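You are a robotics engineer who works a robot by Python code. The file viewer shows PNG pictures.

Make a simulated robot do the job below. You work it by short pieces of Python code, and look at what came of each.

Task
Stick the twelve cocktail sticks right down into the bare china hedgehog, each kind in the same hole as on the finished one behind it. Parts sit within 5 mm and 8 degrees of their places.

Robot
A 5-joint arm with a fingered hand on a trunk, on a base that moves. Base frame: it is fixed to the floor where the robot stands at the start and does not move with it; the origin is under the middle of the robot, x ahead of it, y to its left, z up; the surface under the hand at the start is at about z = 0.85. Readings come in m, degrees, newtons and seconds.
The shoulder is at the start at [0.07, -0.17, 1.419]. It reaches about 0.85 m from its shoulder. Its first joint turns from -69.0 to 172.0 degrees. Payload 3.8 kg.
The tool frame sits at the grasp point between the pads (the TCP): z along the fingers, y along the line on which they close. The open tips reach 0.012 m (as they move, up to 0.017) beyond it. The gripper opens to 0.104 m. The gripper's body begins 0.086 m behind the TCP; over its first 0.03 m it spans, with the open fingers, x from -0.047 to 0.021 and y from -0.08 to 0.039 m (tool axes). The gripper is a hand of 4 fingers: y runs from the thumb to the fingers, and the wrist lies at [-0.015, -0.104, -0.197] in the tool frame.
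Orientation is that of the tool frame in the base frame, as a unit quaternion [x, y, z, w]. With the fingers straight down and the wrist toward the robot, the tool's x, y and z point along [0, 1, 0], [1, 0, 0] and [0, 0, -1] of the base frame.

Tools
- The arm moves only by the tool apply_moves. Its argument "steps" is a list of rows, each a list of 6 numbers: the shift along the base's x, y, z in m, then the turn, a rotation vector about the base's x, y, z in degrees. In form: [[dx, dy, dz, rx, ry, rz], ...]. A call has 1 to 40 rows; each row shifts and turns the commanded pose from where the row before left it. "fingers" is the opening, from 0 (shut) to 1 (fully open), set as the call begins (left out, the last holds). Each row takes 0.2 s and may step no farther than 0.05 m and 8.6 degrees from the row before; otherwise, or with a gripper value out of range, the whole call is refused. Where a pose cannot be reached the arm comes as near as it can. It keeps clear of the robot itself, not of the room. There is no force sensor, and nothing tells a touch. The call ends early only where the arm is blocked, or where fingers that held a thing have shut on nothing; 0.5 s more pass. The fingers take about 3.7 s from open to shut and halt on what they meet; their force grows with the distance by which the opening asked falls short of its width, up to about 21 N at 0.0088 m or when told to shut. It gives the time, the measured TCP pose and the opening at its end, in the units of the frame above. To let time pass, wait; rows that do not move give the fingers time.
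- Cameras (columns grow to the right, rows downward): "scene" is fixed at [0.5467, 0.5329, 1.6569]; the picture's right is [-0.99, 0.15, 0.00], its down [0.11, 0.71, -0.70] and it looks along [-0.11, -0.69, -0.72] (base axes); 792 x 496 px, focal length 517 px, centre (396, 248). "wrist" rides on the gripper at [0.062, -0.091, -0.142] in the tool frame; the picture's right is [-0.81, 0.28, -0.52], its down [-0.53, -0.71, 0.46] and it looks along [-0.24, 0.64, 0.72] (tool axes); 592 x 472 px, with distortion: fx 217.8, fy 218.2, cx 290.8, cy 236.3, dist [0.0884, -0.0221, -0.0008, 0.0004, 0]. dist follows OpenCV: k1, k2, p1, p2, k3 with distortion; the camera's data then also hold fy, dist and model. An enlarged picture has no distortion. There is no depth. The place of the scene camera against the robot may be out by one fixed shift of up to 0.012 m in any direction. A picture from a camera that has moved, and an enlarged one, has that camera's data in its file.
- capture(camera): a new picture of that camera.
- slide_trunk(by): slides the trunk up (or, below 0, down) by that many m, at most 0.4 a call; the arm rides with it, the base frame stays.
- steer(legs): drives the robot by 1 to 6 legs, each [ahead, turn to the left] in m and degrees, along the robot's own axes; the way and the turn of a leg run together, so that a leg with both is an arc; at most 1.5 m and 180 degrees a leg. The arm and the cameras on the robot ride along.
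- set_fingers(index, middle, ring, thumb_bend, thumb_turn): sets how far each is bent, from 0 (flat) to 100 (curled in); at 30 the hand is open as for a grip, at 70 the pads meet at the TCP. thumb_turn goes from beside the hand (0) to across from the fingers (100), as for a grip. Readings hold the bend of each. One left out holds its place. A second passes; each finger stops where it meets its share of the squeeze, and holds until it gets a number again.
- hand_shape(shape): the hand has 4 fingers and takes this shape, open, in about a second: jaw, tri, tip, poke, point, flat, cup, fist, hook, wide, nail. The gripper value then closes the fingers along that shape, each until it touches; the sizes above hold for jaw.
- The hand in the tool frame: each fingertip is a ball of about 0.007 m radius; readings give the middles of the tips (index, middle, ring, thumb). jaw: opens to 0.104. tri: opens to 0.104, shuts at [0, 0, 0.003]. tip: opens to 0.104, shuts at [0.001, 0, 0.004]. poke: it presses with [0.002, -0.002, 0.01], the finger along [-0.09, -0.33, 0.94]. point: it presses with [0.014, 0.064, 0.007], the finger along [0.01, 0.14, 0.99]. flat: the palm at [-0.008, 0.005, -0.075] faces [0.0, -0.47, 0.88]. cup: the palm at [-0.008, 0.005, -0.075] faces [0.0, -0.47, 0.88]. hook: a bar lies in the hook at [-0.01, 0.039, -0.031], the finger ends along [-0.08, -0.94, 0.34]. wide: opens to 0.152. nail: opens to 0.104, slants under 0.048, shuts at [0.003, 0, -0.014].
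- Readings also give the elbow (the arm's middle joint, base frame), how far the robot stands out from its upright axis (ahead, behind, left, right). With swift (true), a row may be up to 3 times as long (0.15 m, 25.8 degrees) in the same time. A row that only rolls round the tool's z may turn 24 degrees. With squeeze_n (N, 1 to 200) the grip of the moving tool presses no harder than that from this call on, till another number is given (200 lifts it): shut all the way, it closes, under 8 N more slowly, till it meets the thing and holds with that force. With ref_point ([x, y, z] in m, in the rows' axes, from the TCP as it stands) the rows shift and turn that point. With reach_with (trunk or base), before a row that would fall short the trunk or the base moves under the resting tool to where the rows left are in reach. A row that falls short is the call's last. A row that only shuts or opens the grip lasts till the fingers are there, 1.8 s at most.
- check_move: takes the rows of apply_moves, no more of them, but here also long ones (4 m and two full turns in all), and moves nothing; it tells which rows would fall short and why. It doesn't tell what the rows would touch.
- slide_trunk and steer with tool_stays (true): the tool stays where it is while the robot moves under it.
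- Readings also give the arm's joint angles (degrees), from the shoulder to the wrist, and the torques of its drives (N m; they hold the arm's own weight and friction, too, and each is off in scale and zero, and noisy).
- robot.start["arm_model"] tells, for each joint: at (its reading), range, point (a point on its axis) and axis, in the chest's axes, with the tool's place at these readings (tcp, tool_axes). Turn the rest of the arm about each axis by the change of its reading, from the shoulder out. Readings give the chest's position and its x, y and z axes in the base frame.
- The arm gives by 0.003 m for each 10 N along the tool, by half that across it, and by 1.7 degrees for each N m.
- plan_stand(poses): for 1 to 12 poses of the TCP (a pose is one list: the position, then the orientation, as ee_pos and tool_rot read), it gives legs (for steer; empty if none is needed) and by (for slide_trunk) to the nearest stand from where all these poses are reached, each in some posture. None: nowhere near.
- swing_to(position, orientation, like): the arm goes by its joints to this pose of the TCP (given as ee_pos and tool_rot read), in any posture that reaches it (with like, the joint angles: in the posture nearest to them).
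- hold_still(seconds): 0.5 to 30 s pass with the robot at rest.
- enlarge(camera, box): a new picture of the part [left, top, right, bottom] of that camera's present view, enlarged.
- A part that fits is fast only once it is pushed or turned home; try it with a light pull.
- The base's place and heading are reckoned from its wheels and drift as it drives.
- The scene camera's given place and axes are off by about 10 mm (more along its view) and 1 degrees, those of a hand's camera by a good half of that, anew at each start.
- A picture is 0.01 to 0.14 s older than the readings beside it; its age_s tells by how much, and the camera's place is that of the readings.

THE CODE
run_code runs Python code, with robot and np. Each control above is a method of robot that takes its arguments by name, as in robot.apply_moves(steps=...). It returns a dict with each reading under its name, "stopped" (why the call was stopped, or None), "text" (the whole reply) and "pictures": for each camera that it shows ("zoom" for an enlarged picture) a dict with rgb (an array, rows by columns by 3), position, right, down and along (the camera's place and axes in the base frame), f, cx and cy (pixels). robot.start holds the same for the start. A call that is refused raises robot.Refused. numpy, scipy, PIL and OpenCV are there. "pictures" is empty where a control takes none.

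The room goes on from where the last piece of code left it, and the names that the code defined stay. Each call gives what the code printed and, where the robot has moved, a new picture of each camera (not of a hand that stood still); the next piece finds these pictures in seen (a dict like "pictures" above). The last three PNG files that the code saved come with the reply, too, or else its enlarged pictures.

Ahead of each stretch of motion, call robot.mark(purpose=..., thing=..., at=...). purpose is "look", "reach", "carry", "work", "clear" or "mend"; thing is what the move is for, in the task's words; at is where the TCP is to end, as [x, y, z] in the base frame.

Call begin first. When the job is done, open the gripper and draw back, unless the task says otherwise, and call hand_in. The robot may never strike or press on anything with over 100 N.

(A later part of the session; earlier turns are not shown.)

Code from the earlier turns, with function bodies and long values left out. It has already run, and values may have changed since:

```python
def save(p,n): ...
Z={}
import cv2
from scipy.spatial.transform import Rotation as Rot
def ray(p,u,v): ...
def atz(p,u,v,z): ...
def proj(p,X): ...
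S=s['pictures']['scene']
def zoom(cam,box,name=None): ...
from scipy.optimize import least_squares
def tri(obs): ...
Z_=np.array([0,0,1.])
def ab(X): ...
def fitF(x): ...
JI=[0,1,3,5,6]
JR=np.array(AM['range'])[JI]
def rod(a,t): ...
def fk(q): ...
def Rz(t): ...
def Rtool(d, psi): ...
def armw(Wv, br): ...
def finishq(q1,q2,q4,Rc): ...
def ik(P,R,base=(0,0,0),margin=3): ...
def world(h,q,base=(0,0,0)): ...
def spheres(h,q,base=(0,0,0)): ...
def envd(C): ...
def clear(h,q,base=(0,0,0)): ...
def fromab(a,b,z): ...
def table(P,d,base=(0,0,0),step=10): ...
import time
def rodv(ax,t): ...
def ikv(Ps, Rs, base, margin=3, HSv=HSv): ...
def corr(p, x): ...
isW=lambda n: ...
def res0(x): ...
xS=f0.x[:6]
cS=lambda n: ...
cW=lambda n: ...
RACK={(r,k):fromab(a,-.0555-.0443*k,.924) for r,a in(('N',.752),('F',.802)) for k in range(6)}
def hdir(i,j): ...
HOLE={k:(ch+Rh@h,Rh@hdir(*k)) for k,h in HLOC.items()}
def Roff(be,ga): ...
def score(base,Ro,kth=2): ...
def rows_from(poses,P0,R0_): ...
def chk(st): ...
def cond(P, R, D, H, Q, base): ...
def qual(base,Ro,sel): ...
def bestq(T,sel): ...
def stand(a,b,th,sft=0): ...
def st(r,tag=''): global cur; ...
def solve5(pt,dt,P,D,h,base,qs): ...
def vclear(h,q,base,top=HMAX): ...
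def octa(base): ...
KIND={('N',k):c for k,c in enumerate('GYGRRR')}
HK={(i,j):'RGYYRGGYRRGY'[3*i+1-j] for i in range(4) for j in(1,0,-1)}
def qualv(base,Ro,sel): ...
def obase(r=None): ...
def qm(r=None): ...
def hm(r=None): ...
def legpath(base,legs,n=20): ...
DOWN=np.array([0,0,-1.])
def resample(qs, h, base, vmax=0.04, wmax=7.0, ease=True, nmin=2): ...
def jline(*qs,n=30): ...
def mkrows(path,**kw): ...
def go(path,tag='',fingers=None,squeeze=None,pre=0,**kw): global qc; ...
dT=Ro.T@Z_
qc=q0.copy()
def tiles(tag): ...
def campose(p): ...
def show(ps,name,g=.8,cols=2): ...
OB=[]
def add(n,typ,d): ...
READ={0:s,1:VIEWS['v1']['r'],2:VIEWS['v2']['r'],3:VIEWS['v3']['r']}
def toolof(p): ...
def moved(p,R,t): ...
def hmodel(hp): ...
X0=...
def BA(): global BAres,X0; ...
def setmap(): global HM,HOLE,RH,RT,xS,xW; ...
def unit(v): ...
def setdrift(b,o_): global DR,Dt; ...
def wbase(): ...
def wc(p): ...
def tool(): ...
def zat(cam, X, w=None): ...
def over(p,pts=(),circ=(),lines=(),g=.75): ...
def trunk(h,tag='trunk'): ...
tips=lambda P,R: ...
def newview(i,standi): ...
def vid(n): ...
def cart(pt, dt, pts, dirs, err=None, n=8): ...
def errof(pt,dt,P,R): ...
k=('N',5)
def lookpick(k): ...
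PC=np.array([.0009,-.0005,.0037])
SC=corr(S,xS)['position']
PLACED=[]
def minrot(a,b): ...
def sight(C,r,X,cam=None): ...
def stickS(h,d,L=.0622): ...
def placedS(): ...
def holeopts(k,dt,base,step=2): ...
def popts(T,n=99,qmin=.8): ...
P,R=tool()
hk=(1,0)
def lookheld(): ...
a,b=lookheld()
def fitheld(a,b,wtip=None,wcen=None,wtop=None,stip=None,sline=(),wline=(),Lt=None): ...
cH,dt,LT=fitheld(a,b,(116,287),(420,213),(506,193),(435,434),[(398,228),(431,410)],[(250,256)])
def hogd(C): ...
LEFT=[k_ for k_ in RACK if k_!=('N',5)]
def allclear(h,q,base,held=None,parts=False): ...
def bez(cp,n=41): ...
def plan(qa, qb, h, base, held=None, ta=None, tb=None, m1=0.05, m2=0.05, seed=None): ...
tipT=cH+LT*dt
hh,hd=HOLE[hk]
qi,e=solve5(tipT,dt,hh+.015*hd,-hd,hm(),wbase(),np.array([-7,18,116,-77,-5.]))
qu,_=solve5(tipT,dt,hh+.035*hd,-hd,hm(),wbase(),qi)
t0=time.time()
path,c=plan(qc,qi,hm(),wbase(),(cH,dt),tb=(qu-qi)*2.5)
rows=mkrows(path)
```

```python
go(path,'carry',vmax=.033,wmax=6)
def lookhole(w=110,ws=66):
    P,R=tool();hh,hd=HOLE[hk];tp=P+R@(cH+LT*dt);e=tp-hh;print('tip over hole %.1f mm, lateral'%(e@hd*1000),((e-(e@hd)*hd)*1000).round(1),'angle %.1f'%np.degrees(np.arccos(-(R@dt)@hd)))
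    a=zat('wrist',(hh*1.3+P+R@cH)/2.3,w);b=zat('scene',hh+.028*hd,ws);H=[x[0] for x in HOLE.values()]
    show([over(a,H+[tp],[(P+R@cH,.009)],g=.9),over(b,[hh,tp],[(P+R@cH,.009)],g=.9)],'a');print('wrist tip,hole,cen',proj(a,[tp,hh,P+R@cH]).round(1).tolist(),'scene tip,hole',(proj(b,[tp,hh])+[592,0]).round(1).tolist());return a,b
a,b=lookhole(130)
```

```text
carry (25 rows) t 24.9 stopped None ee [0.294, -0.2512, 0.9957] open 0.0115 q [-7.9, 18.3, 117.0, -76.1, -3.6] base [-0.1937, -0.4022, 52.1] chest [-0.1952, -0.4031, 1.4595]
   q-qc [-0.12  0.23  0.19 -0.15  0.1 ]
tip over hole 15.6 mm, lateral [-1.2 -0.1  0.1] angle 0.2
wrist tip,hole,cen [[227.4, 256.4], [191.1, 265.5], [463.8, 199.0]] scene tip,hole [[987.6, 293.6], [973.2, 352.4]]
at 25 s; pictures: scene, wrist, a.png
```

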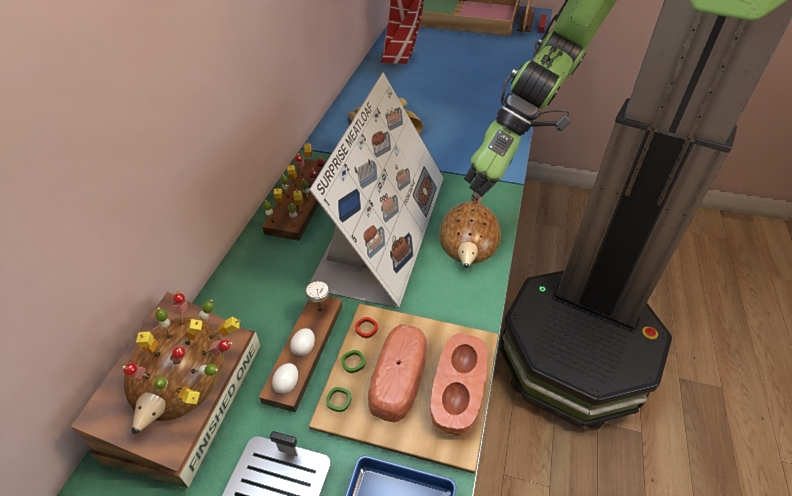

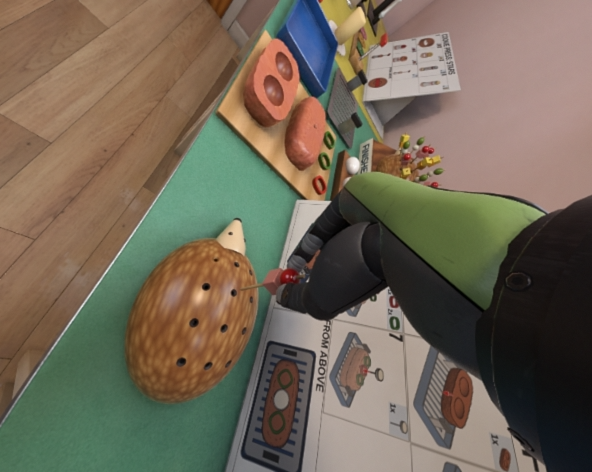

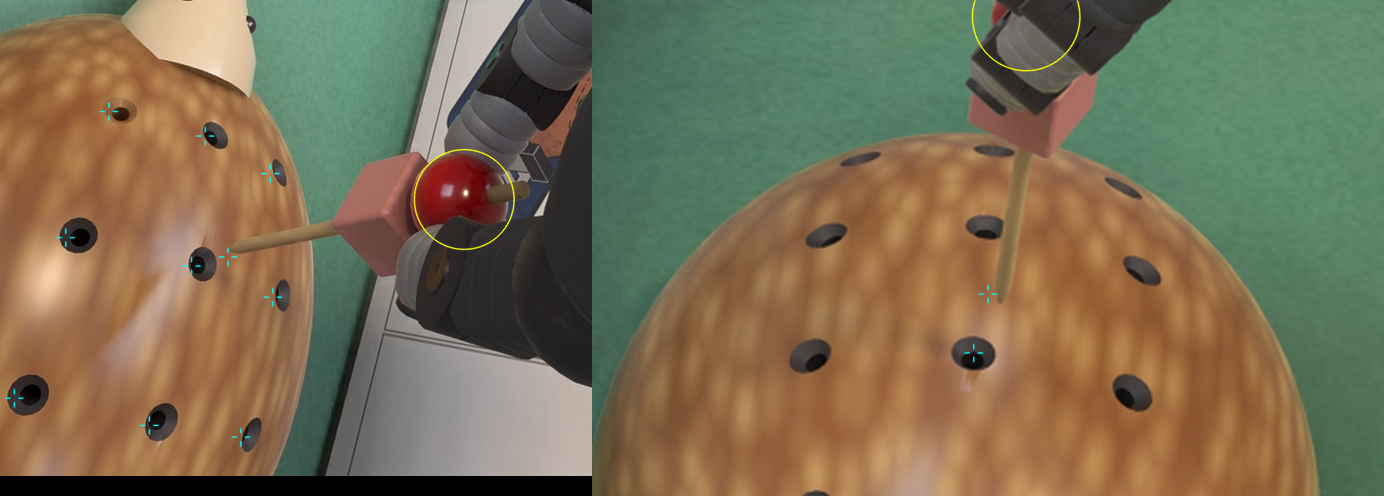

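```python
def holes_px(p,skip=(),tol=25):
    im=cv2.GaussianBlur(p['rgb'].astype(np.float32),(0,0),.8);r_,g_,b_=im[...,0],im[...,1],im[...,2]
    m=((r_-b_<22)&(r_<115)&(abs(g_-r_)<14)).astype(np.uint8);m=cv2.morphologyEx(m,cv2.MORPH_CLOSE,np.ones((3,3),np.uint8));E=[]
    for c in cv2.findContours(m,cv2.RETR_EXTERNAL,cv2.CHAIN_APPROX_NONE)[0]:
        if len(c)<25:continue
        (u,v),(w,h),t=cv2.fitEllipse(c);q=(c[:,0]-[u,v])@Rz(t)[:2,:2];e=(np.linalg.norm(q/[w/2,h/2],axis=1)-1)*min(w,h)/2
        if e.std()<.6 and c.min()>1:E.append((u,v,max(w,h)))
    out={}
    if not E:return out
    E=np.array(E)
    for k_,(h,d) in HOLE.items():
        if k_ in skip or k_==(0,-1):continue
        uv=proj(p,h)[0];ex=.0078*p['f']/((h-p['position'])@p['along']);ds=np.linalg.norm(E[:,:2]-uv,axis=1);i=ds.argmin()
        if ds[i]<tol and .8<E[i,2]/ex<1.35:out[k_]=E[i,:2]
    return out
a2=zat('wrist',X0['hog'][:3],160);hp_=holes_px(a2);print({k_:(v-proj(a2,HOLE[k_][0])[0]).round(1) for k_,v in hp_.items()})
print({k_:(v-proj(b,HOLE[k_][0])[0]).round(1) for k_,v in holes_px(b).items()})
newview(5,2);Z['v5h']=a2['raw'];add('v5h','b',{k_:tuple(v) for k_,v in hp_.items()})
c1=zat('wrist',(X0['p','g5']+X0['p','g6'])/2+[0.03,.08,0.02],240);Z['v5c']=c1['raw']
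P,R=tool();a=zat('wrist',P+R@(cH+.035*dt),99);b=zat('scene',P+R@(cH+.045*dt),60)
show([a,b],'a',.9);show([over(c1,[X0['p',g] for g in('g2','g3','g4','g5','g6')])],'b')
```

```text
{(0, 0): array([ 8.4, -0.5]), (1, 1): array([ 8.4, -1.3]), (1, 0): array([ 8.9, -1.4]), (1, -1): array([10.6, -1.8]), (2, 1): array([ 8.9, -1.8]), (2, 0): array([ 9.8, -2.5]), (2, -1): array([11.4, -2.5]), (3, 1): array([ 9. , -2.6]), (3, 0): array([10.6, -3.6]), (3, -1): array([11.6, -3.6])}
{(1, 1): array([-0.2,  0.4]), (1, 0): array([-0.1,  0.7]), (1, -1): array([-0.1,  0.6]), (2, 1): array([-0.4, -0.2]), (2, 0): array([-1.5,  0.5]), (2, -1): array([-0.2, -0.1]), (3, 1): array([-0.3,  0.1]), (3, 0): array([0.1, 0. ]), (3, -1): array([-0.4,  0. ])}
at 25 s; pictures: a.png, b.png
```

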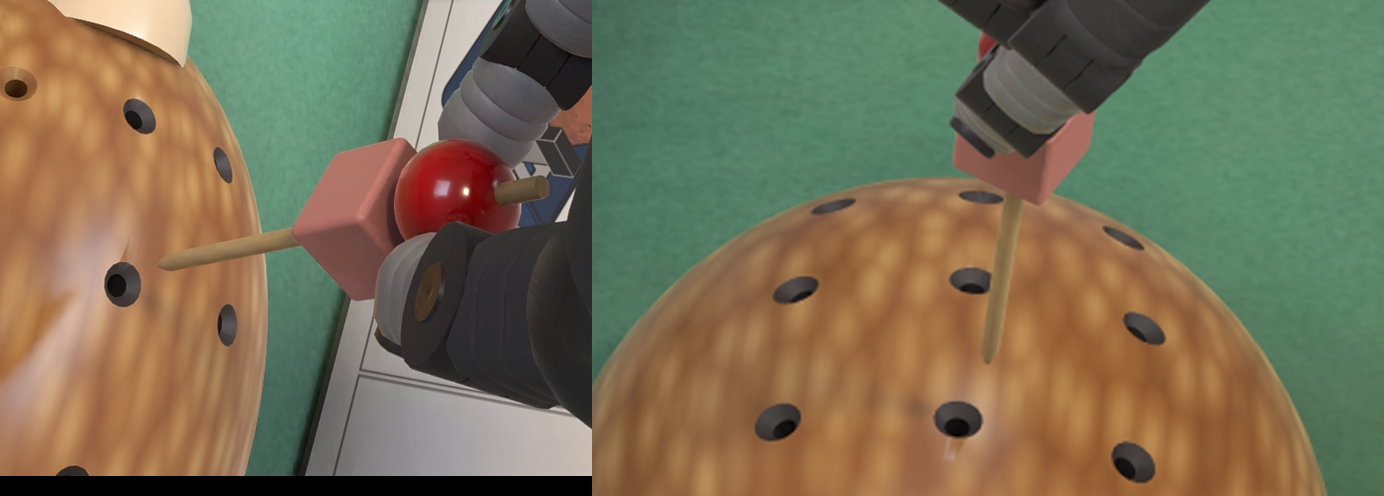

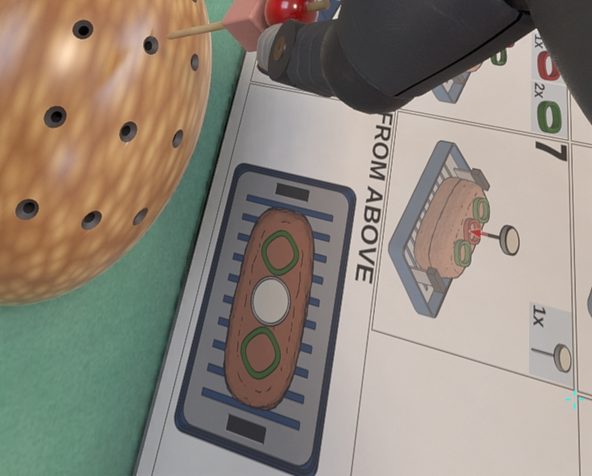

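```python
add('v5c','p',dict(g4=(578,393)));BA();setmap();setdrift(X0['s',2],READ[3]['chest position'])
def hogfix():
    # rigid correction of the wrist camera from the holes it sees
    a2=zat('wrist',X0['hog'][:3],160);hp_=holes_px(a2,skip=PLACED);ks=list(hp_);c=a2['position'];piv=X0['hog'][:3]
    def T(x): R=Rot.from_rotvec(x[3:]).as_matrix();return R,piv+x[:3]-R@piv
    f=lambda x:np.r_[x/[.002,.002,.0012,.003,.003,.004],((proj(moved(a2,*T(x)),[HOLE[k_][0] for k_ in ks])-[hp_[k_] for k_ in ks]).ravel()/.5 if ks else [])]
    r=least_squares(f,np.zeros(6),x_scale=.001,loss='soft_l1');print('hogfix',len(ks),'holes',(r.x[:3]*1000).round(1),np.degrees(r.x[3:]).round(2),'res',np.abs(np.r_[0,r.fun[6:]]).max().round(1));return T(r.x)
def ld(p,A,B,uv):
    A,B=proj(p,[A,B]);n=unit([B[1]-A[1],A[0]-B[0]]);return (np.array(uv)-A)@n
def fithog(a,b,wtip=None,wcen=None,wtop=None,stip=None,sline=(),wline=(),sL=.0002,FX=None):
    global cH,dt,LT
    FX=FX or hogfix();aw=moved(wc(a['raw']),*FX);bw=wc(b['raw']);P,R=toolof(moved(moved(a['raw'],DR,Dt),*FX))
    def f(x):
        c=x[:3];d=unit([x[3],x[4],1]);L=x[5];W=lambda t:P+R@(c+t*d);r=[(c-cH)/.0012,[(L-LT)/sL],(d-dt)/.1]
        if wtip is not None:r.append(proj(aw,W(L))[0]-wtip)
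        if wcen is not None:r.append((proj(aw,W(0))[0]-wcen)/2.5)
        if wtop is not None:r.append((proj(aw,W(-.0141))[0]-wtop)/1.5)
        if stip is not None:r.append((proj(bw,W(L))[0]-stip)/1.5)
        r.append([ld(bw,W(0),W(L),uv) for uv in sline]);r.append([ld(aw,W(0),W(L),uv) for uv in wline]);return np.concatenate(r)
    r=least_squares(f,np.r_[cH,dt[0]/dt[2],dt[1]/dt[2],LT],x_scale='jac');x=r.x;d=unit([x[3],x[4],1])
    print('held c',x[:3],'d',d,'turned %.1f'%np.degrees(np.arccos(min(1,d@dt))),'L',x[5].round(4),'res',r.fun.round(1));cH,dt,LT=x[:3],d,x[5]
    hh,hd=HOLE[hk];e=P+R@(cH+LT*dt)-hh;print('tip over hole %.1f mm, lateral'%(e@hd*1000),((e-(e@hd)*hd)*1000).round(1),'angle %.1f'%np.degrees(np.arccos(-(R@dt)@hd)));return P,R
P,R=fithog(a,b,(158,266),(458,201),(543,187),(396,365),[(421,203),(400,340)],[(290,238)],sL=.002)
```

```text
{'bareA': 2.0, 'finA': 1.0, 'finB': 1.5, 'rackA': 0.8, 'rackB': 1.0, 'rackW': 0.7, 'sA': 0.8, 'sB': 0.5, 'sT': 0.4, 'v1c': 0.9, 'v1h': 0.4, 'v1r': 1.2, 'v2a': 2.0, 'v2b': 0.9, 'v3h': 0.7, 'v3q': 1.4, 'v3r': 1.1, 'v4r': 88.6, 'v5c': 1.0, 'v5h': 0.5, 'wA': 1.1, 'wB': 0.3, ('tip', 0, 0, 'sT'): array([0.1, 0.6]), ('tip', 0, 3, 'sT'): array([0.2, 0.2]), ('tip', 0, 0, 'wF'): array([ 0.2, -0.2]), ('tip', 0, 1, 'wF'): array([-0.1, -0.6]), ('tip', 1, 0, 'v1f'): array([-0.2,  0.6]), ('tip', 4, 0, 'v4r'): array([0.4, 0.2]), ('tip', 4, 0, 'v4s'): array([-0.5, -0.5]), ('tip', 4, 3, 'v4r'): array([ 0.3, -0.6])}
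xS [-0.0082 -0.0045  0.0116  0.0073 -0.0168 -0.0114] 
xW [ 0.0013 -0.0015 -0.0026 -0.0028 -0.0038  0.0087] [0.0005 0.0006 0.0009 0.0019 0.0015 0.002 ]
hp [[ 0.0172 -0.      0.0287  0.0165 -0.0057  0.1252  0.53    0.1257]
 [ 0.0499 -0.0095  0.0244  0.0481 -0.0135  0.4142  0.5286  0.4141]] 
hog [  0.2848  -0.2825   0.9098 -17.5436] [0.0014 0.0012 0.0007 0.1649]
fin [  0.8194   0.0448   0.9863 -21.2581 -27.9884  -0.0174] 
L [0.0621] [0.0002]
rack [  0.6524  -0.4517   0.8747 -21.9281   0.0503   0.0442] [0.0011 0.0011 0.0007 0.165  0.0002 0.0001]
('v', 0) [ 0.0005  0.     -0.0001  0.0006 -0.0024  0.0002] 
('v', 1) [-0.0006  0.      0.001   0.0009  0.0004  0.0005] 
('v', 2) [ 0.      0.     -0.0002 -0.0007 -0.0019 -0.    ] 
('s', 1) [ 0.0017  0.002  -0.1497] 
('v', 3) [-0.0004 -0.0001 -0.0003  0.0002 -0.0005  0.0007] 
('s', 2) [-0.005  -0.0028 -0.3588] 
('v', 4) [ 0.0007  0.0004 -0.0003 -0.0022  0.001  -0.0015] 
('v', 5) [-0.0003 -0.0003  0.      0.0006 -0.0003 -0.0009] 
hogfix 9 holes [-0.2 -0.3  0. ] [-0.    0.01  0.07] res 0.4
held c [ 0.001  -0.0014  0.0015] d [0.3059 0.0051 0.952 ] turned 2.1 L 0.0707 res [ 0.2 -0.7 -0.4  0.1 -0.   0.4  0.  -1.3 -1.   1.6  0.7 -0.9 -0.3 -0.3 -1.4  0.2  0.8  0.2]
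tip over hole 14.8 mm, lateral [-3.3  1.3 -0. ] angle 1.9
at 25 s; pictures: 214_zoom.png
```

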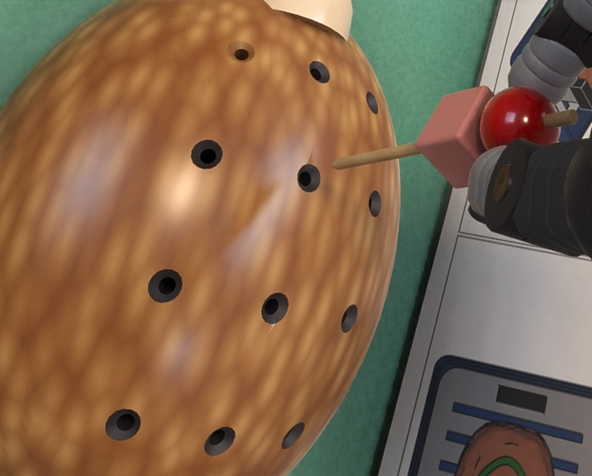

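```python
OB[:]=[((('h',('F',3)),)+o_[1:] if (o_[1]=='v4r' and o_[0]==('h',('F',4))) else o_) for o_ in OB]
print(cur['fingertips'])
hh,hd=HOLE[hk];tipT=cH+LT*dt;err=errof(tipT,dt,P,R);print(err)
path=cart(tipT,dt,[hh+.008*hd,hh+.002*hd],[-hd,-hd],err);go(path,'align',vmax=.006,wmax=2)
def look2():
    P,R=tool();a=zat('wrist',P+R@(cH+.035*dt),99);b=zat('scene',P+R@(cH+.045*dt),60);tp=P+R@(cH+LT*dt)
    show([a,b],'a',.9);print('pred wrist tip,cen,top',proj(a,[tp,P+R@cH,P+R@(cH-.0141*dt)]).round(1).tolist(),'scene tip, mid',(proj(b,[tp,P+R@(cH+.035*dt)])+[592,0]).round(1).tolist(),cur['fingertips'][0],cur['fingertips'][3],[cur['joint torques'][i] for i in JI]);return a,b
a,b=look2()
```

```text
[[0.002, 0.0136, 0.0042], [-0.0081, -0.0021, -0.0589], [-0.0246, -0.0042, -0.0655], [0.0003, -0.014, 0.0029]]
(array([ 0.0009,  0.0005, -0.0003]), array([ 0.0017,  0.0027, -0.0003]))
align (4 rows) t 26.1 stopped None ee [0.2977, -0.2518, 0.9831] open 0.0115 q [-6.7, 17.8, 113.9, -76.2, -4.2] base [-0.1937, -0.4022, 52.1] chest [-0.1952, -0.4031, 1.4595]
   q-qc [-0.07  0.14  0.32 -0.49  0.2 ]
pred wrist tip,cen,top [[156.7, 268.5], [461.9, 206.3], [541.6, 190.0]] scene tip, mid [[973.2, 354.7], [993.4, 206.0]] [0.002, 0.0136, 0.0042] [0.0003, -0.014, 0.0029] [6.56, 5.27, 8.3, 0.48, 0.16]
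at 26 s; pictures: scene, wrist, a.png
```

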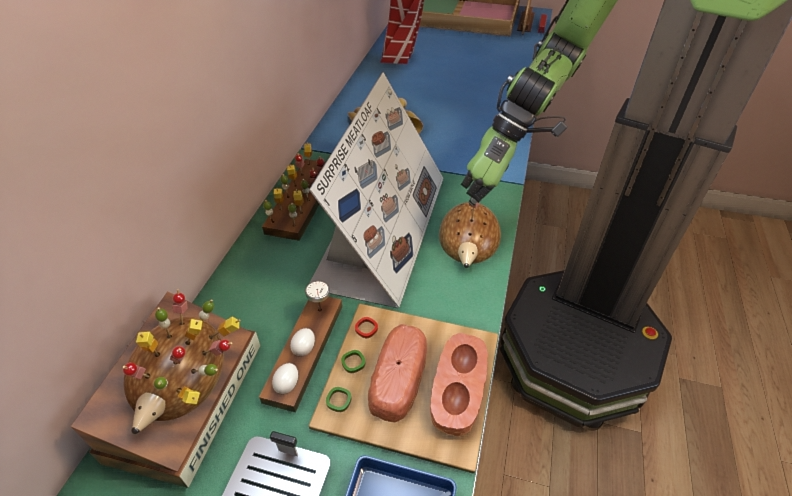

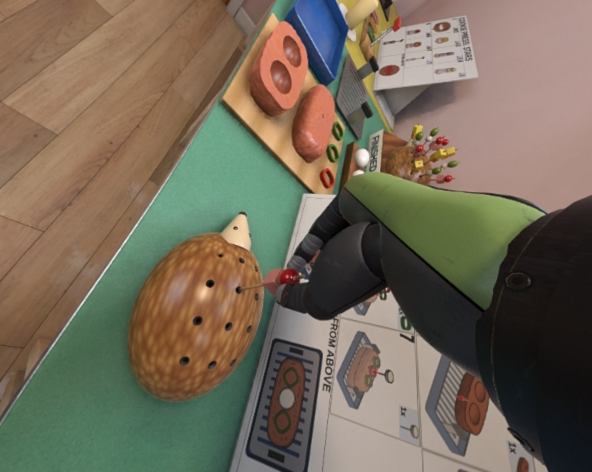

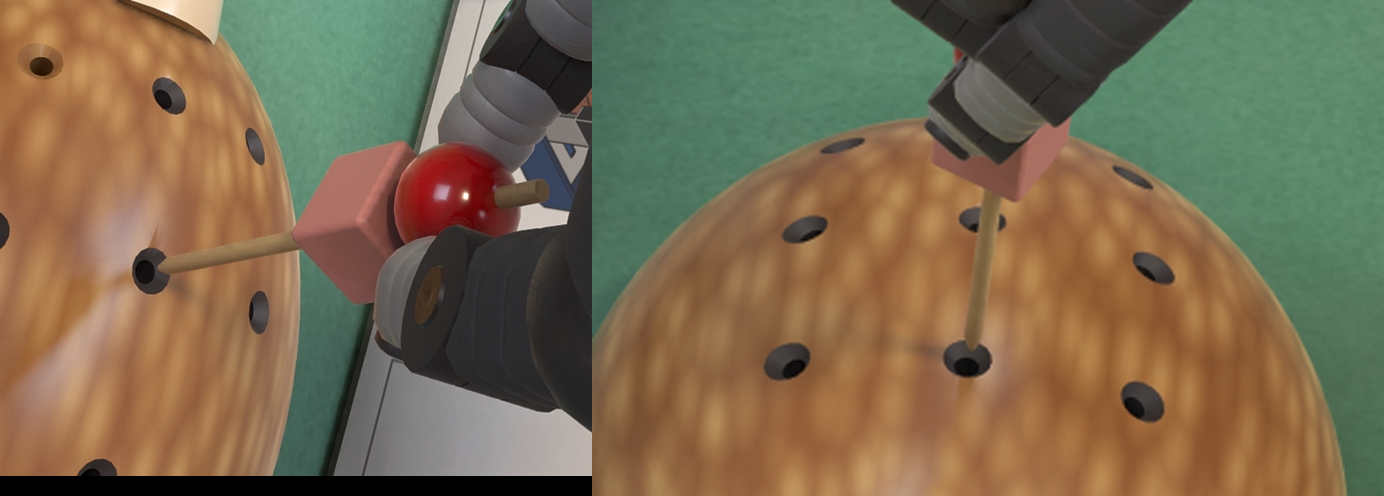

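```python
Wn=wc(robot.capture(camera='wrist')['pictures']['wrist']);print('cam',ab(Wn['position']),[ab(atz(Wn,u,v,0)) for u,v in[(2,415),(70,320),(140,220),(200,120),(270,8)]])
ed=wc(zoom('wrist',[110,70,260,260]));Z['edge']=ed
P,R=fithog(a,b,(157,268),(458,204),(542,191),(381,350),[(400,195),(384,325)],[(290,242)])
tipT=cH+LT*dt;err=errof(tipT,dt,P,R);DEP=LT+.0141-.0621;print(DEP)
robot.mark(purpose='work',thing='cherry and ham cocktail stick',at=[float(x) for x in hh+.05*hd])
path=cart(tipT,dt,[hh-.001*hd,hh-(DEP+.0015)*hd],[-hd,-hd],err);go(path,'insert',vmax=.004,wmax=2)
a,b=look2();show([ed],'b',.7)
```

```text
cam [ 0.2472 -0.1741  1.109 ] [array([ 0.3399, -0.4958,  0.    ]), array([ 0.3492, -0.2386, -0.    ]), array([0.3542, 0.1703, 0.    ]), array([0.3412, 0.8292, 0.    ]), array([0.3612, 2.2422, 0.    ])]
code39:7: RuntimeWarning: divide by zero encountered in divide
  (u,v),(w,h),t=cv2.fitEllipse(c);q=(c[:,0]-[u,v])@Rz(t)[:2,:2];e=(np.linalg.norm(q/[w/2,h/2],axis=1)-1)*min(w,h)/2
code39:7: RuntimeWarning: invalid value encountered in multiply
  (u,v),(w,h),t=cv2.fitEllipse(c);q=(c[:,0]-[u,v])@Rz(t)[:2,:2];e=(np.linalg.norm(q/[w/2,h/2],axis=1)-1)*min(w,h)/2
hogfix 9 holes [ 0.2 -0.8  0.7] [ 0.01 -0.02  0.12] res 0.6
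held c [ 0.001  -0.0014  0.0016] d [0.3087 0.0062 0.9511] turned 0.2 L 0.0707 res [-0.  -0.   0.1 -0.3  0.   0.  -0.  -0.9 -0.1  1.5  1.1 -0.3 -0.1 -0.6 -0.8 -0.5  0.7  0.9]
tip over hole 2.5 mm, lateral [-0.7  0.1  0. ] angle 0.3
0.022672928923515592
insert (9 rows) t 28.4 stopped None ee [0.299, -0.2537, 0.9585] open 0.0116 q [-7.8, 17.2, 109.7, -70.3, -5.8] base [-0.1937, -0.4022, 52.1] chest [-0.1958, -0.4025, 1.4589]
   q-qc [ 0.14  0.12  0.26 -0.33 -0.01]
pred wrist tip,cen,top [[156.6, 267.9], [462.5, 206.7], [542.4, 190.8]] scene tip, mid [[974.0, 350.6], [994.5, 206.9]] [0.002, 0.0136, 0.0042] [0.0004, -0.0128, 0.0038] [6.23, 4.02, 7.13, 0.15, 0.1]
at 28 s; pictures: scene, wrist, a.png, b.png
```

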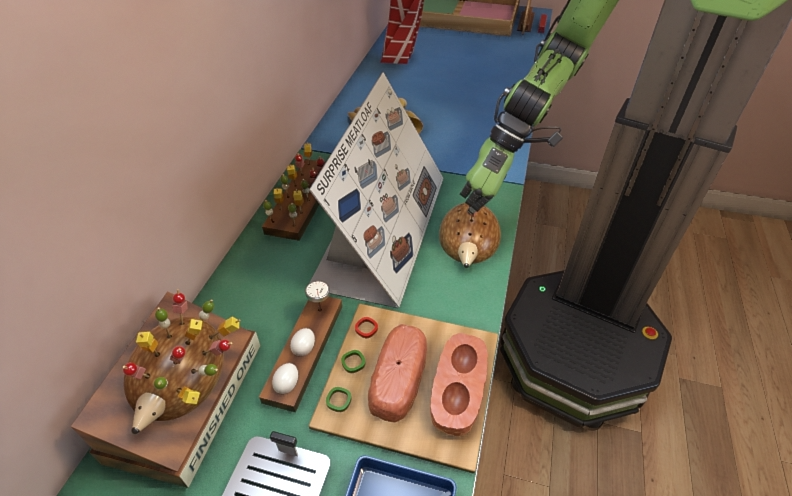

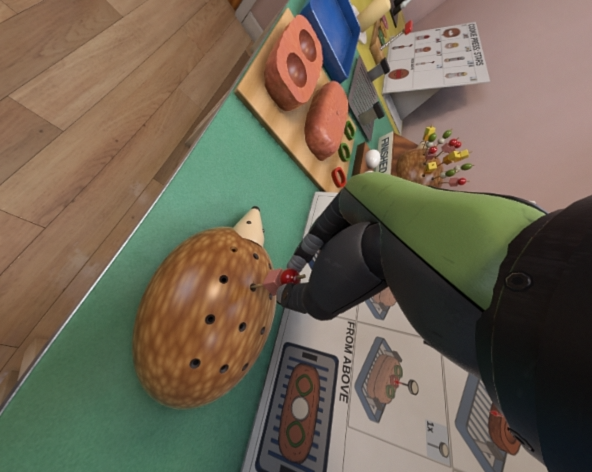

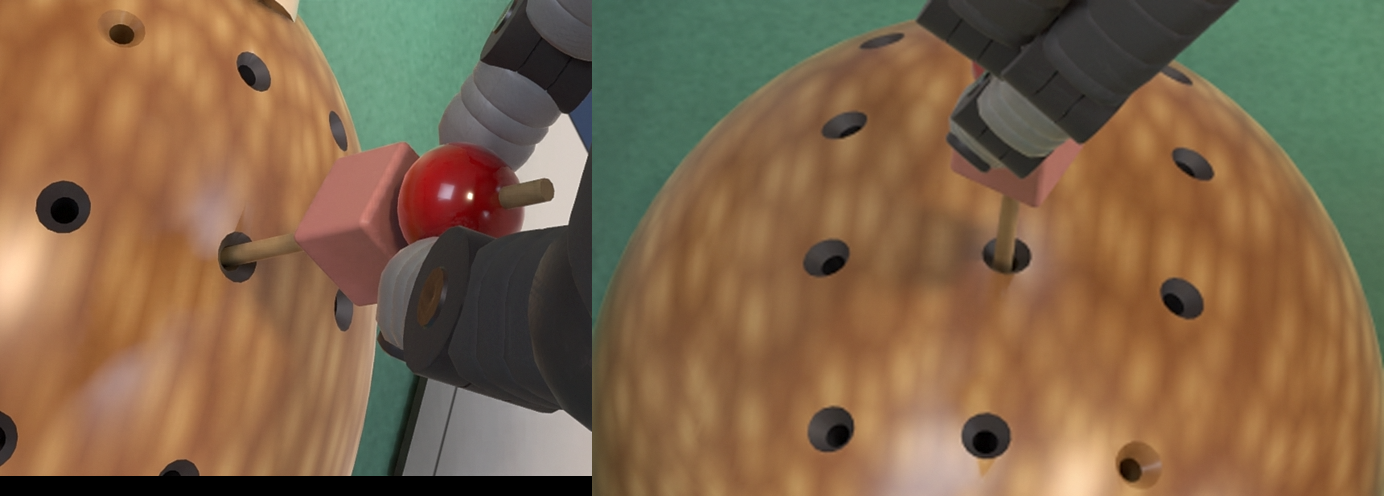

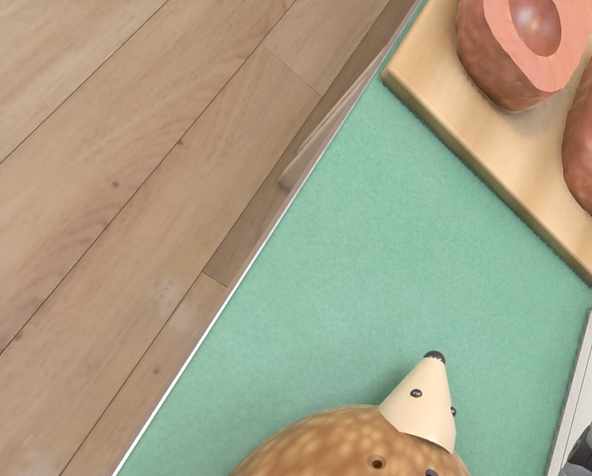

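```python
import warnings;warnings.filterwarnings('ignore')
print('leg',ab(atz(ed,280,185,0)),ab(atz(ed,292,192,0)))
P,R=fithog(a,b,None,(462,206),(547,190),None,[(417,205),(411,262)],[(290,245),(232,258)]);print('DEP',DEP, errof(cH+LT*dt,dt,P,R)[0]@hd)
e2=wc(zoom('wrist',[0,300,120,440]));show([e2],'b',.7)
```

```text
leg [0.3264 0.6107 0.    ] [0.3505 0.6147 0.    ]
hogfix 7 holes [-2.1  0.5  0.3] [-0.02  0.02  0.19] res 0.5
held c [ 0.0005 -0.0011  0.002 ] d [ 0.3223 -0.0231  0.9464] turned 1.9 L 0.0707 res [-0.4  0.3  0.3  0.   0.1 -0.3 -0.   1.1  0.5 -0.6 -0.2 -0.2  0.1 -0.2  0.2]
tip over hole -23.1 mm, lateral [-0.1 -0.4  0. ] angle 1.5
DEP 0.022672928923515592 -0.002487586371680233
at 28 s; pictures: b.png
```

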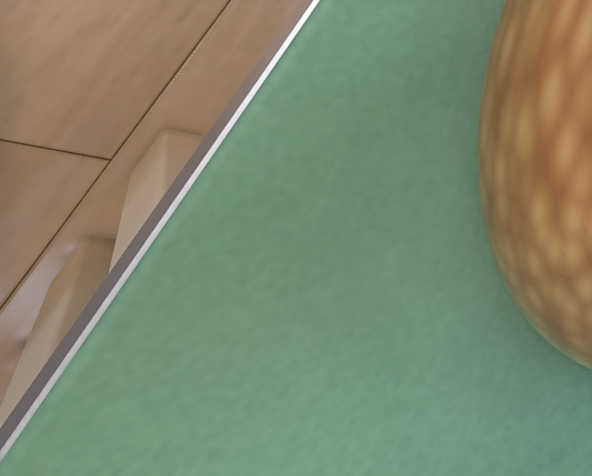

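```python
print('legs',[ab(atz(e2,u,v,0)) for u,v in[(162,128),(130,172),(82,236),(50,285)]])
tipT=cH+LT*dt;Pm,Rm,_=world(hm(),qc,wbase());q_home=qc.copy()
path=cart(tipT,dt,[Pm+Rm@tipT+.0042*hd],[Rm@dt]);go(path,'pull',fingers=0,squeeze=3,pre=1,vmax=.003,wmax=2)
a,b=look2()
```

```text
legs [array([ 0.3123, -0.3007,  0.    ]), array([ 0.312 , -0.3371,  0.    ]), array([ 0.3108, -0.3872,  0.    ]), array([ 0.3126, -0.4229,  0.    ])]
pull (3 rows) t 29.5 stopped None ee [0.2992, -0.2537, 0.9599] open 0.0114 q [-7.8, 17.4, 110.1, -70.8, -5.7] base [-0.1937, -0.4022, 52.1] chest [-0.1951, -0.4028, 1.4587]
   q-qc [-0.04  0.23 -0.    0.05 -0.06]
pred wrist tip,cen,top [[152.3, 271.2], [467.2, 202.9], [548.5, 185.2]] scene tip, mid [[976.8, 347.7], [992.1, 208.0]] [0.002, 0.0136, 0.0042] [0.0001, -0.0145, 0.0028] [7.91, 5.07, 8.52, 0.38, 0.11]
at 29 s; pictures: scene, wrist, a.png
```

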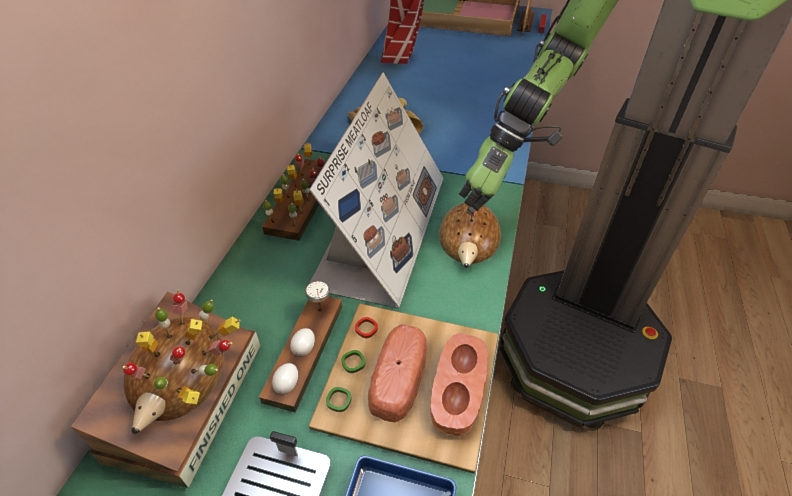

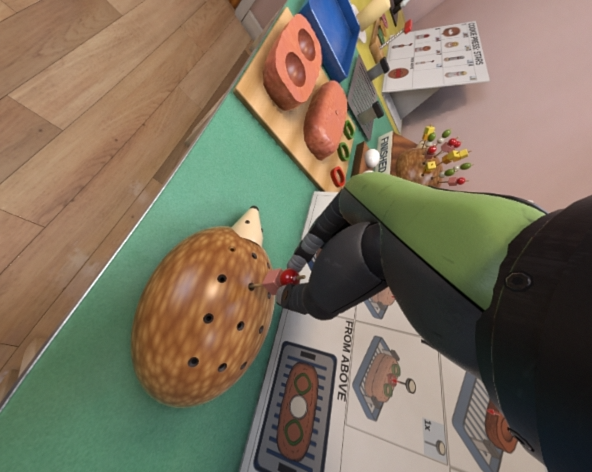

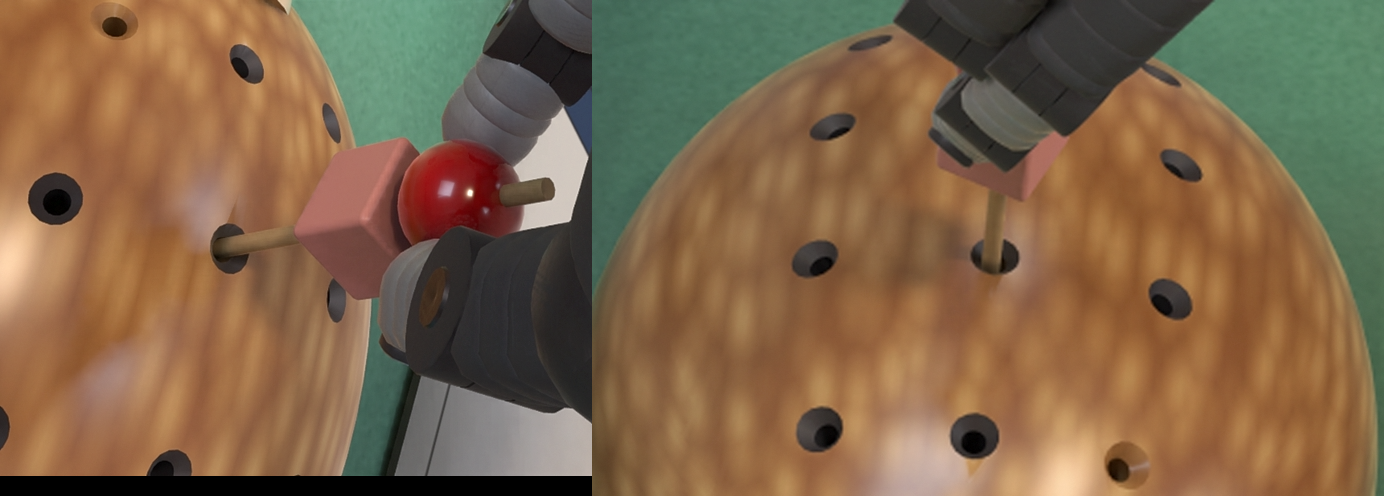

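```python
b2=obase(READ[2]);bb=X0['s',1];cs=corr(Z['v2s'],xS)
loc=lambda X:Rz(b2[2]+bb[2]).T@(X-[b2[0]+bb[0],b2[1]+bb[1],0])
for z in(.2,.23,.26):print(z,'corners',[loc(atz(cs,u,v,z))[:2] for u,v in[(102,148),(73,375),(704,280)]])
for z in(.08,.1,.12):print(z,'wheel',[loc(atz(cs,u,v,z))[:2] for u,v in[(50,415),(52,350),(72,255)]])
RK=list(RACK)
def pickopts(k,base,offs=[(0,-8),(0,-15),(5,-15),(0,-20),(5,-20),(5,-8),(8,-15)],step=3):
    out=[]
    for be,ga in offs:
        psis=np.arange(0,150,step);R=np.array([Rtool(DOWN,p)@Roff(be,ga) for p in psis]);P=RACK[k]-R@PC
        I,H,Q,C,_=ikv(P,R,base,margin=4)
        if len(I)==0:continue
        cw,ca=cond(P[I],R[I],np.tile(DOWN,(len(I),1)),H,Q,base);jm=np.minimum(Q-JR[:,0],JR[:,1]-Q);jm[:,2]-=16;jm=jm.min(1)
        for n in range(len(I)):
            if C[n]>.008:
                v=vclear(H[n],Q[n],base);out.append([be,ga,psis[I[n]],H[n],*Q[n],v[0],v[1],cw[n],ca[n],min(jm[n]/10,v[0]/30,1.2/cw[n])])
    return np.array(out).reshape(-1,14)
def ppick(T,n=4):
    for r in T[np.argsort(-T[:,-1])][:n]:print('   be %d ga %d psi %d h %.3f'%tuple(r[:4]),r[4:9].round(0),'clear %d (%d) cw %.2f ca %.2f Q %.2f'%tuple(r[9:]))
print(ab(X0['p','cardTR']),ab(X0['p','cardBR']),ab(atz(corr(Z['rackA'],xS),518,97,X0['p','cardTR'][2])),[ab(atz(corr(Z['rack'],xS),u,v,.85)) for u,v in[(400,78),(105,495)]],ab([*wbase()[:2],0]))
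for k_ in[('N',4),('F',5),('F',4),('N',3),('F',3)]:
    print(k_);ppick(pickopts(k_,wbase()))
for h_ in HK:
    if h_!=(1,0) and HK[h_] in'RY':
        T=holeopts(h_,dT,wbase());print(h_,HK[h_]);popts(T[np.argsort(-T[:,-1])[:2]],qmin=0)
show([zoom('scene',[495,270,680,430])],'a',.6)
```

```text
0.2 corners [array([-0.1288, -0.2403]), array([ 0.0839, -0.2414]), array([-0.128 ,  0.2738])]
0.23 corners [array([-0.1112, -0.2425]), array([ 0.0971, -0.2436]), array([-0.1104,  0.2609])]
0.26 corners [array([-0.0936, -0.2448]), array([ 0.1103, -0.2458]), array([-0.0928,  0.2481])]
0.08 wheel [array([ 0.0711, -0.2481]), array([ 0.013 , -0.2537]), array([-0.0816, -0.247 ])]
0.1 wheel [array([ 0.0794, -0.2494]), array([ 0.022 , -0.2549]), array([-0.0713, -0.2482])]
0.12 wheel [array([ 0.0877, -0.2506]), array([ 0.0311, -0.2561]), array([-0.0611, -0.2495])]
[ 0.6186 -0.3322  1.1164] [ 0.4678 -0.331   0.8577] [0.6201 0.0914 1.1164] [array([ 0.8651, -0.3667,  0.85  ]), array([0.8685, 0.0283, 0.85  ])] [-0.0285 -0.4513  0.    ]
('N', 4)
   be 0 ga -20 psi 87 h 1.203 [-48. 102.  49.  49.  63.] clear 22 (14) cw 0.60 ca -0.23 Q 0.73
   be 0 ga -15 psi 78 h 1.207 [-50. 104.  49.  46.  74.] clear 21 (14) cw 0.63 ca -0.25 Q 0.70
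   be 0 ga -20 psi 84 h 1.215 [-48. 102.  51.  44.  65.] clear 21 (15) cw 0.64 ca -0.27 Q 0.70
   be 0 ga -20 psi 90 h 1.190 [-47. 103.  46.  53.  62.] clear 21 (14) cw 0.57 ca -0.20 Q 0.70
('F', 5)
   be 0 ga -20 psi 75 h 1.166 [-49. 102.  36.  53.  72.] clear 43 (14) cw 0.57 ca -0.15 Q 1.43
   be 0 ga -20 psi 69 h 1.199 [-50. 101.  42.  44.  75.] clear 43 (28) cw 0.64 ca -0.23 Q 1.43
   be 0 ga -20 psi 72 h 1.184 [-49. 101.  39.  48.  73.] clear 43 (14) cw 0.60 ca -0.19 Q 1.43
   be 0 ga -20 psi 66 h 1.211 [-50. 100.  44.  39.  77.] clear 41 (28) cw 0.69 ca -0.27 Q 1.37
('F', 4)
   be 0 ga -15 psi 42 h 1.221 [-61. 110.  48.  24. 110.] clear 9 (14) cw 0.69 ca -0.33 Q 0.30
   be 5 ga -20 psi 54 h 1.213 [-61. 111.  45.  30.  98.] clear 9 (14) cw 0.76 ca -0.33 Q 0.30
   be 0 ga -20 psi 51 h 1.217 [-57. 108.  50.  23.  97.] clear 8 (15) cw 0.74 ca -0.36 Q 0.27
   be 0 ga -15 psi 45 h 1.212 [-59. 109.  47.  27. 106.] clear 8 (14) cw 0.70 ca -0.31 Q 0.27
('N', 3)
   be 8 ga -15 psi 75 h 1.194 [-58. 115.  47.  43.  86.] clear 9 (23) cw 0.75 ca -0.29 Q 0.30
   be 8 ga -15 psi 78 h 1.183 [-57. 115.  45.  47.  83.] clear 9 (14) cw 0.74 ca -0.26 Q 0.30
   be 5 ga -15 psi 72 h 1.197 [-55. 113.  50.  40.  87.] clear 5 (23) cw 0.71 ca -0.29 Q 0.17
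   be 8 ga -15 psi 72 h 1.204 [-59. 115.  49.  40.  88.] clear 5 (23) cw 0.76 ca -0.32 Q 0.17
('F', 3)
(0, 1) R
   psi   16 h 1.432 [  27.   17.   70. -101.   18.] clear 50 cw 0.17 ca 0.02 sight 29 nb 99 Q 1.4
   psi   96 h 1.134 [-40. 136.  87.  52. 111.] clear 51 cw 0.45 ca 0.08 sight 8 nb 99 Q 1.1
(0, -1) Y
   psi  114 h 1.341 [  10.    4.  118. -110.  -73.] clear 77 cw 0.35 ca -0.18 sight 29 nb 99 Q 0.5
(1, 1) Y
   psi  -18 h 1.479 [  22.   20.   69. -103.   50.] clear 41 cw 0.34 ca 0.11 sight 33 nb 99 Q 1.2
   psi   96 h 1.257 [-44. 115.  96.  34.  91.] clear 36 cw 0.69 ca -0.20 sight 20 nb 99 Q 1.2
(2, 0) Y
   psi   48 h 1.445 [-25.  30. 122. -57.  24.] clear 110 cw 0.22 ca 0.09 sight 29 nb 99 Q 2.2
   psi   50 h 1.470 [-25.  28. 117. -51.  20.] clear 110 cw 0.19 ca 0.06 sight 29 nb 99 Q 2.7
(2, -1) R
   psi   94 h 1.386 [-32.  20. 134. -51. -39.] clear 98 cw 0.10 ca -0.02 sight 36 nb 99 Q 1.0
   psi  160 h 1.329 [-58. 135. 136. -23.  20.] clear 90 cw 0.91 ca 0.34 sight 42 nb 99 Q 0.8
(3, 1) R
   psi   86 h 1.381 [-44.  71.  94.  30.  57.] clear 32 cw 0.82 ca -0.63 sight 41 nb 99 Q 1.0
   psi   88 h 1.378 [-44.  71.  93.  32.  56.] clear 30 cw 0.79 ca -0.60 sight 41 nb 99 Q 1.0
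(3, -1) Y
   psi   98 h 1.478 [-41.  23. 108.  -3. -37.] clear 87 cw 0.20 ca -0.12 sight 44 nb 99 Q 2.5
   psi  100 h 1.462 [-43.  25. 112.  -5. -37.] clear 87 cw 0.24 ca -0.14 sight 44 nb 99 Q 2.3
at 29 s; pictures: a.png
```

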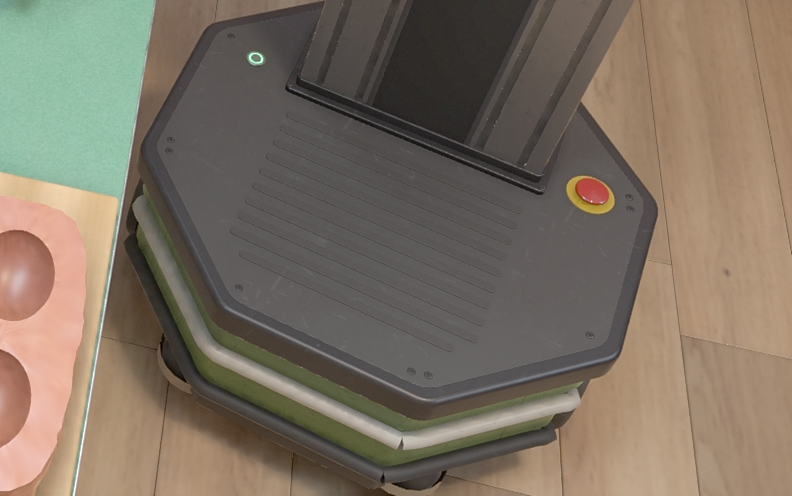

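```python
PLACED=[(1,0)]
def holeq(k,dt,base,step=3):
    h,d=HOLE[k];psis=np.arange(-60,200,step);Ro=minrot(dt,Z_);R=RH_[k]@Ro;P=h+.062*d-R@PC
    I,H,Q,C,_=ikv(P,R,base,margin=3)
    if len(I)==0:return 0
    cw,ca=cond(P[I],R[I],np.tile(-d,(len(I),1)),H,Q,base);jm=np.minimum(Q-JR[:,0],JR[:,1]-Q).min(1)
    return np.minimum(np.minimum(jm/10,C/.03),.8/cw).max()
RH_={k_:np.array([Rtool(-HOLE[k_][1],p) for p in np.arange(-60,200,1.5)]) for k_ in HOLE}
OFFS=[(0,-8),(0,-15),(5,-15),(0,-20),(5,-20),(5,-8),(8,-15),(5,-25)]
def pairs(base,sticks):
    out={}
    for k_ in sticks:
        T=pickopts(k_,base,OFFS,step=4)
        if KIND[k_]=='Y':T=T[abs(T[:,2]-88)<=20]
        for be,ga in OFFS:
            t=T[(T[:,0]==be)&(T[:,1]==ga)]
            if len(t)==0:continue
            r=t[t[:,-1].argmax()];d=(Rtool(DOWN,r[2])@Roff(be,ga)).T@unit(RH[k_]-RT[k_])
            for h_ in HK:
                if HK[h_]==KIND[k_] and h_ not in PLACED:
                    q=holeq(h_,d,base);v=min(r[-1]*1.3,q)
                    if v>out.get((k_,h_),(0,))[0]:out[k_,h_]=(v,be,ga,r[-1],q)
    return out
def ppairs(pr,sticks):
    for k_ in sticks:
        if any(kk[0]==k_ for kk in pr):print('  ',k_,KIND[k_],'  '.join('%s: %.1f/%.1f'%(h_,v[3],v[4]) for (kk,h_),v in pr.items() if kk==k_))
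t0=time.time();PR={}
for lg in([0,0],[.06,0],[.09,0],[.12,0],[.15,4],[.18,8]):
    bs=legpath(wbase(),[lg])[-1];print(lg,ab([*bs[:2],0])[:2],round(bs[2],1));PR[lg[0]]=pairs(bs,LEFT);ppairs(PR[lg[0]],LEFT)
print(time.time()-t0)
```

```text
[0, 0] [-0.0285 -0.4513] 51.5
   ('N', 3) R (0, 1): 0.4/1.5  (2, -1): 0.4/2.0  (3, 1): 0.4/0.8
   ('N', 4) R (0, 1): 0.7/1.8  (2, -1): 0.7/1.0  (3, 1): 0.7/1.1
   ('F', 4) R (0, 1): 0.3/1.7  (2, -1): 0.3/2.4  (3, 1): 0.3/1.1
   ('F', 5) Y (0, -1): 1.4/1.0  (1, 1): 1.2/1.2  (2, 0): 1.4/2.5  (3, -1): 1.4/2.4
[0.06, 0] [-0.0121 -0.3936] 51.5
   ('N', 1) Y (0, -1): 0.4/1.4  (1, 1): 0.5/0.8  (2, 0): 0.5/1.9  (3, -1): 0.5/1.6
   ('N', 2) G (0, 0): 0.7/2.6  (1, -1): 0.7/1.8  (2, 1): 0.6/0.8  (3, 0): 0.7/2.0
   ('N', 3) R (0, 1): 0.9/1.3  (2, -1): 0.8/1.8  (3, 1): 0.8/1.0
   ('N', 4) R (0, 1): 1.0/1.3  (2, -1): 1.0/2.3  (3, 1): 0.9/1.3
   ('F', 2) G (0, 0): 0.5/2.3  (1, -1): 0.5/2.1  (2, 1): 0.5/0.9  (3, 0): 0.5/2.0
   ('F', 3) Y (0, -1): 0.6/1.6  (1, 1): 0.6/1.0  (2, 0): 0.6/2.2  (3, -1): 0.6/1.5
   ('F', 4) R (0, 1): 0.8/1.2  (2, -1): 0.8/1.3  (3, 1): 0.8/1.0
   ('F', 5) Y (0, -1): 1.3/1.3  (1, 1): 1.3/0.9  (2, 0): 1.3/2.1  (3, -1): 1.3/1.6
[0.09, 0] [-0.0039 -0.3648] 51.5
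   ('N', 0) G (0, 0): 0.5/1.5  (1, -1): 0.5/1.5  (2, 1): 0.5/0.6  (3, 0): 0.5/1.8
   ('N', 1) Y (0, -1): 0.7/1.3  (1, 1): 0.6/0.8  (2, 0): 0.8/1.9  (3, -1): 0.8/1.1
   ('N', 2) G (0, 0): 1.0/2.5  (1, -1): 1.0/1.4  (2, 1): 0.8/1.0  (3, 0): 1.0/1.9
   ('N', 3) R (0, 1): 1.0/1.2  (2, -1): 1.0/1.8  (3, 1): 0.9/1.3
   ('N', 4) R (0, 1): 1.0/1.3  (2, -1): 1.1/1.9  (3, 1): 1.0/1.3
   ('F', 1) Y (0, -1): 0.5/1.4  (1, 1): 0.5/0.9  (2, 0): 0.5/2.0  (3, -1): 0.5/1.1
   ('F', 2) G (0, 0): 0.8/2.6  (1, -1): 0.8/1.7  (2, 1): 0.7/0.9  (3, 0): 0.8/2.1
   ('F', 3) Y (0, -1): 0.8/1.8  (1, 1): 0.8/0.9  (2, 0): 0.8/1.6  (3, -1): 0.8/1.1
   ('F', 4) R (0, 1): 0.9/1.1  (2, -1): 0.9/1.4  (3, 1): 0.9/1.2
   ('F', 5) Y (0, -1): 1.3/1.5  (1, 1): 0.9/0.9  (2, 0): 1.3/1.4  (3, -1): 0.9/1.1
[0.12, 0] [ 0.0043 -0.3359] 51.5
   ('N', 0) G (0, 0): 0.8/1.8  (1, -1): 0.8/1.7  (2, 1): 0.6/0.8  (3, 0): 0.8/1.7
   ('N', 1) Y (0, -1): 0.9/1.8  (1, 1): 0.7/0.8  (2, 0): 1.0/1.5  (3, -1): 1.0/0.7
   ('N', 2) G (0, 0): 1.1/2.7  (1, -1): 1.0/1.6  (2, 1): 0.8/1.0  (3, 0): 1.1/1.8
   ('N', 3) R (0, 1): 0.9/1.2  (2, -1): 1.1/1.3  (3, 1): 1.1/1.3
   ('N', 4) R (0, 1): 0.9/1.2  (2, -1): 1.0/1.4  (3, 1): 1.0/1.2
   ('F', 0) G (0, 0): 0.6/2.6  (1, -1): 0.6/1.2  (2, 1): 0.6/1.0  (3, 0): 0.6/1.2
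   ('F', 1) Y (0, -1): 0.8/1.8  (1, 1): 0.7/0.8  (2, 0): 0.8/1.1  (3, -1): 0.6/0.7
   ('F', 2) G (0, 0): 1.0/2.4  (1, -1): 1.0/1.4  (2, 1): 0.7/1.0  (3, 0): 1.0/1.6
   ('F', 3) Y (0, -1): 1.0/1.5  (1, 1): 0.7/0.9  (2, 0): 0.9/1.2  (3, -1): 0.9/0.8
   ('F', 4) R (0, 1): 0.8/1.0  (2, -1): 1.0/1.5  (3, 1): 0.8/1.2
   ('F', 5) Y (0, -1): 1.4/1.8  (1, 1): 1.5/0.8  (2, 0): 1.4/1.3  (3, -1): 0.8/0.8
[0.15, 4] [ 0.0074 -0.3057] 55.5
   ('N', 0) G (0, 0): 1.0/1.8  (1, -1): 1.0/1.4  (2, 1): 0.7/0.6  (3, 0): 0.9/1.2
   ('N', 1) Y (0, -1): 1.1/1.8  (2, 0): 1.1/1.1
   ('N', 2) G (0, 0): 1.0/2.3  (2, 1): 0.7/0.8  (3, 0): 1.0/1.4  (1, -1): 0.7/0.9
   ('N', 3) R (0, 1): 0.7/0.8  (2, -1): 1.1/0.7  (3, 1): 0.9/1.2
   ('N', 4) R (0, 1): 0.8/0.5  (2, -1): 0.8/0.8  (3, 1): 0.9/1.1
   ('F', 0) G (0, 0): 0.9/2.2  (2, 1): 0.8/0.9  (3, 0): 0.9/1.5  (1, -1): 0.8/1.0
   ('F', 1) Y (0, -1): 1.0/2.2  (1, 1): 0.6/0.8  (2, 0): 0.8/0.6
   ('F', 2) G (0, 0): 1.1/2.6  (1, -1): 1.1/1.5  (2, 1): 0.5/0.6  (3, 0): 1.1/1.6
   ('F', 3) Y (0, -1): 0.9/1.0  (1, 1): 0.7/0.8  (2, 0): 0.7/0.3
   ('F', 4) R (0, 1): 0.8/0.6  (2, -1): 0.7/0.9  (3, 1): 0.8/1.1
   ('F', 5) Y (0, -1): 1.2/1.7  (2, 0): 1.2/1.2
[0.18, 8] [ 0.0085 -0.2753] 59.5
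   ('N', 0) G (0, 0): 1.0/2.2  (2, 1): 0.6/0.4  (1, -1): 0.8/1.0  (3, 0): 0.6/0.5
   ('N', 1) Y (0, -1): 1.0/1.6  (2, 0): 1.0/1.5
   ('N', 2) G (0, 0): 1.0/2.0  (1, -1): 1.0/1.2  (2, 1): 0.7/0.6  (3, 0): 0.9/1.0
   ('N', 3) R (3, 1): 0.8/0.9
   ('N', 4) R (3, 1): 0.6/0.8
   ('F', 0) G (0, 0): 0.9/2.1  (1, -1): 0.9/1.2  (2, 1): 0.6/0.6  (3, 0): 0.7/1.1
   ('F', 1) Y (0, -1): 1.0/1.3  (2, 0): 0.7/1.3
   ('F', 2) G (0, 0): 1.0/2.0  (1, -1): 0.9/1.2  (2, 1): 0.9/0.4  (3, 0): 0.8/0.9
   ('F', 3) Y (0, -1): 1.1/1.6  (1, 1): 0.6/0.4  (2, 0): 1.1/1.2
   ('F', 4) R (3, 1): 0.7/0.8
   ('F', 5) Y (0, -1): 0.8/1.7  (2, 0): 0.8/1.3
7.79477334022522
at 29 s; pictures: none, as the robot has not moved
```

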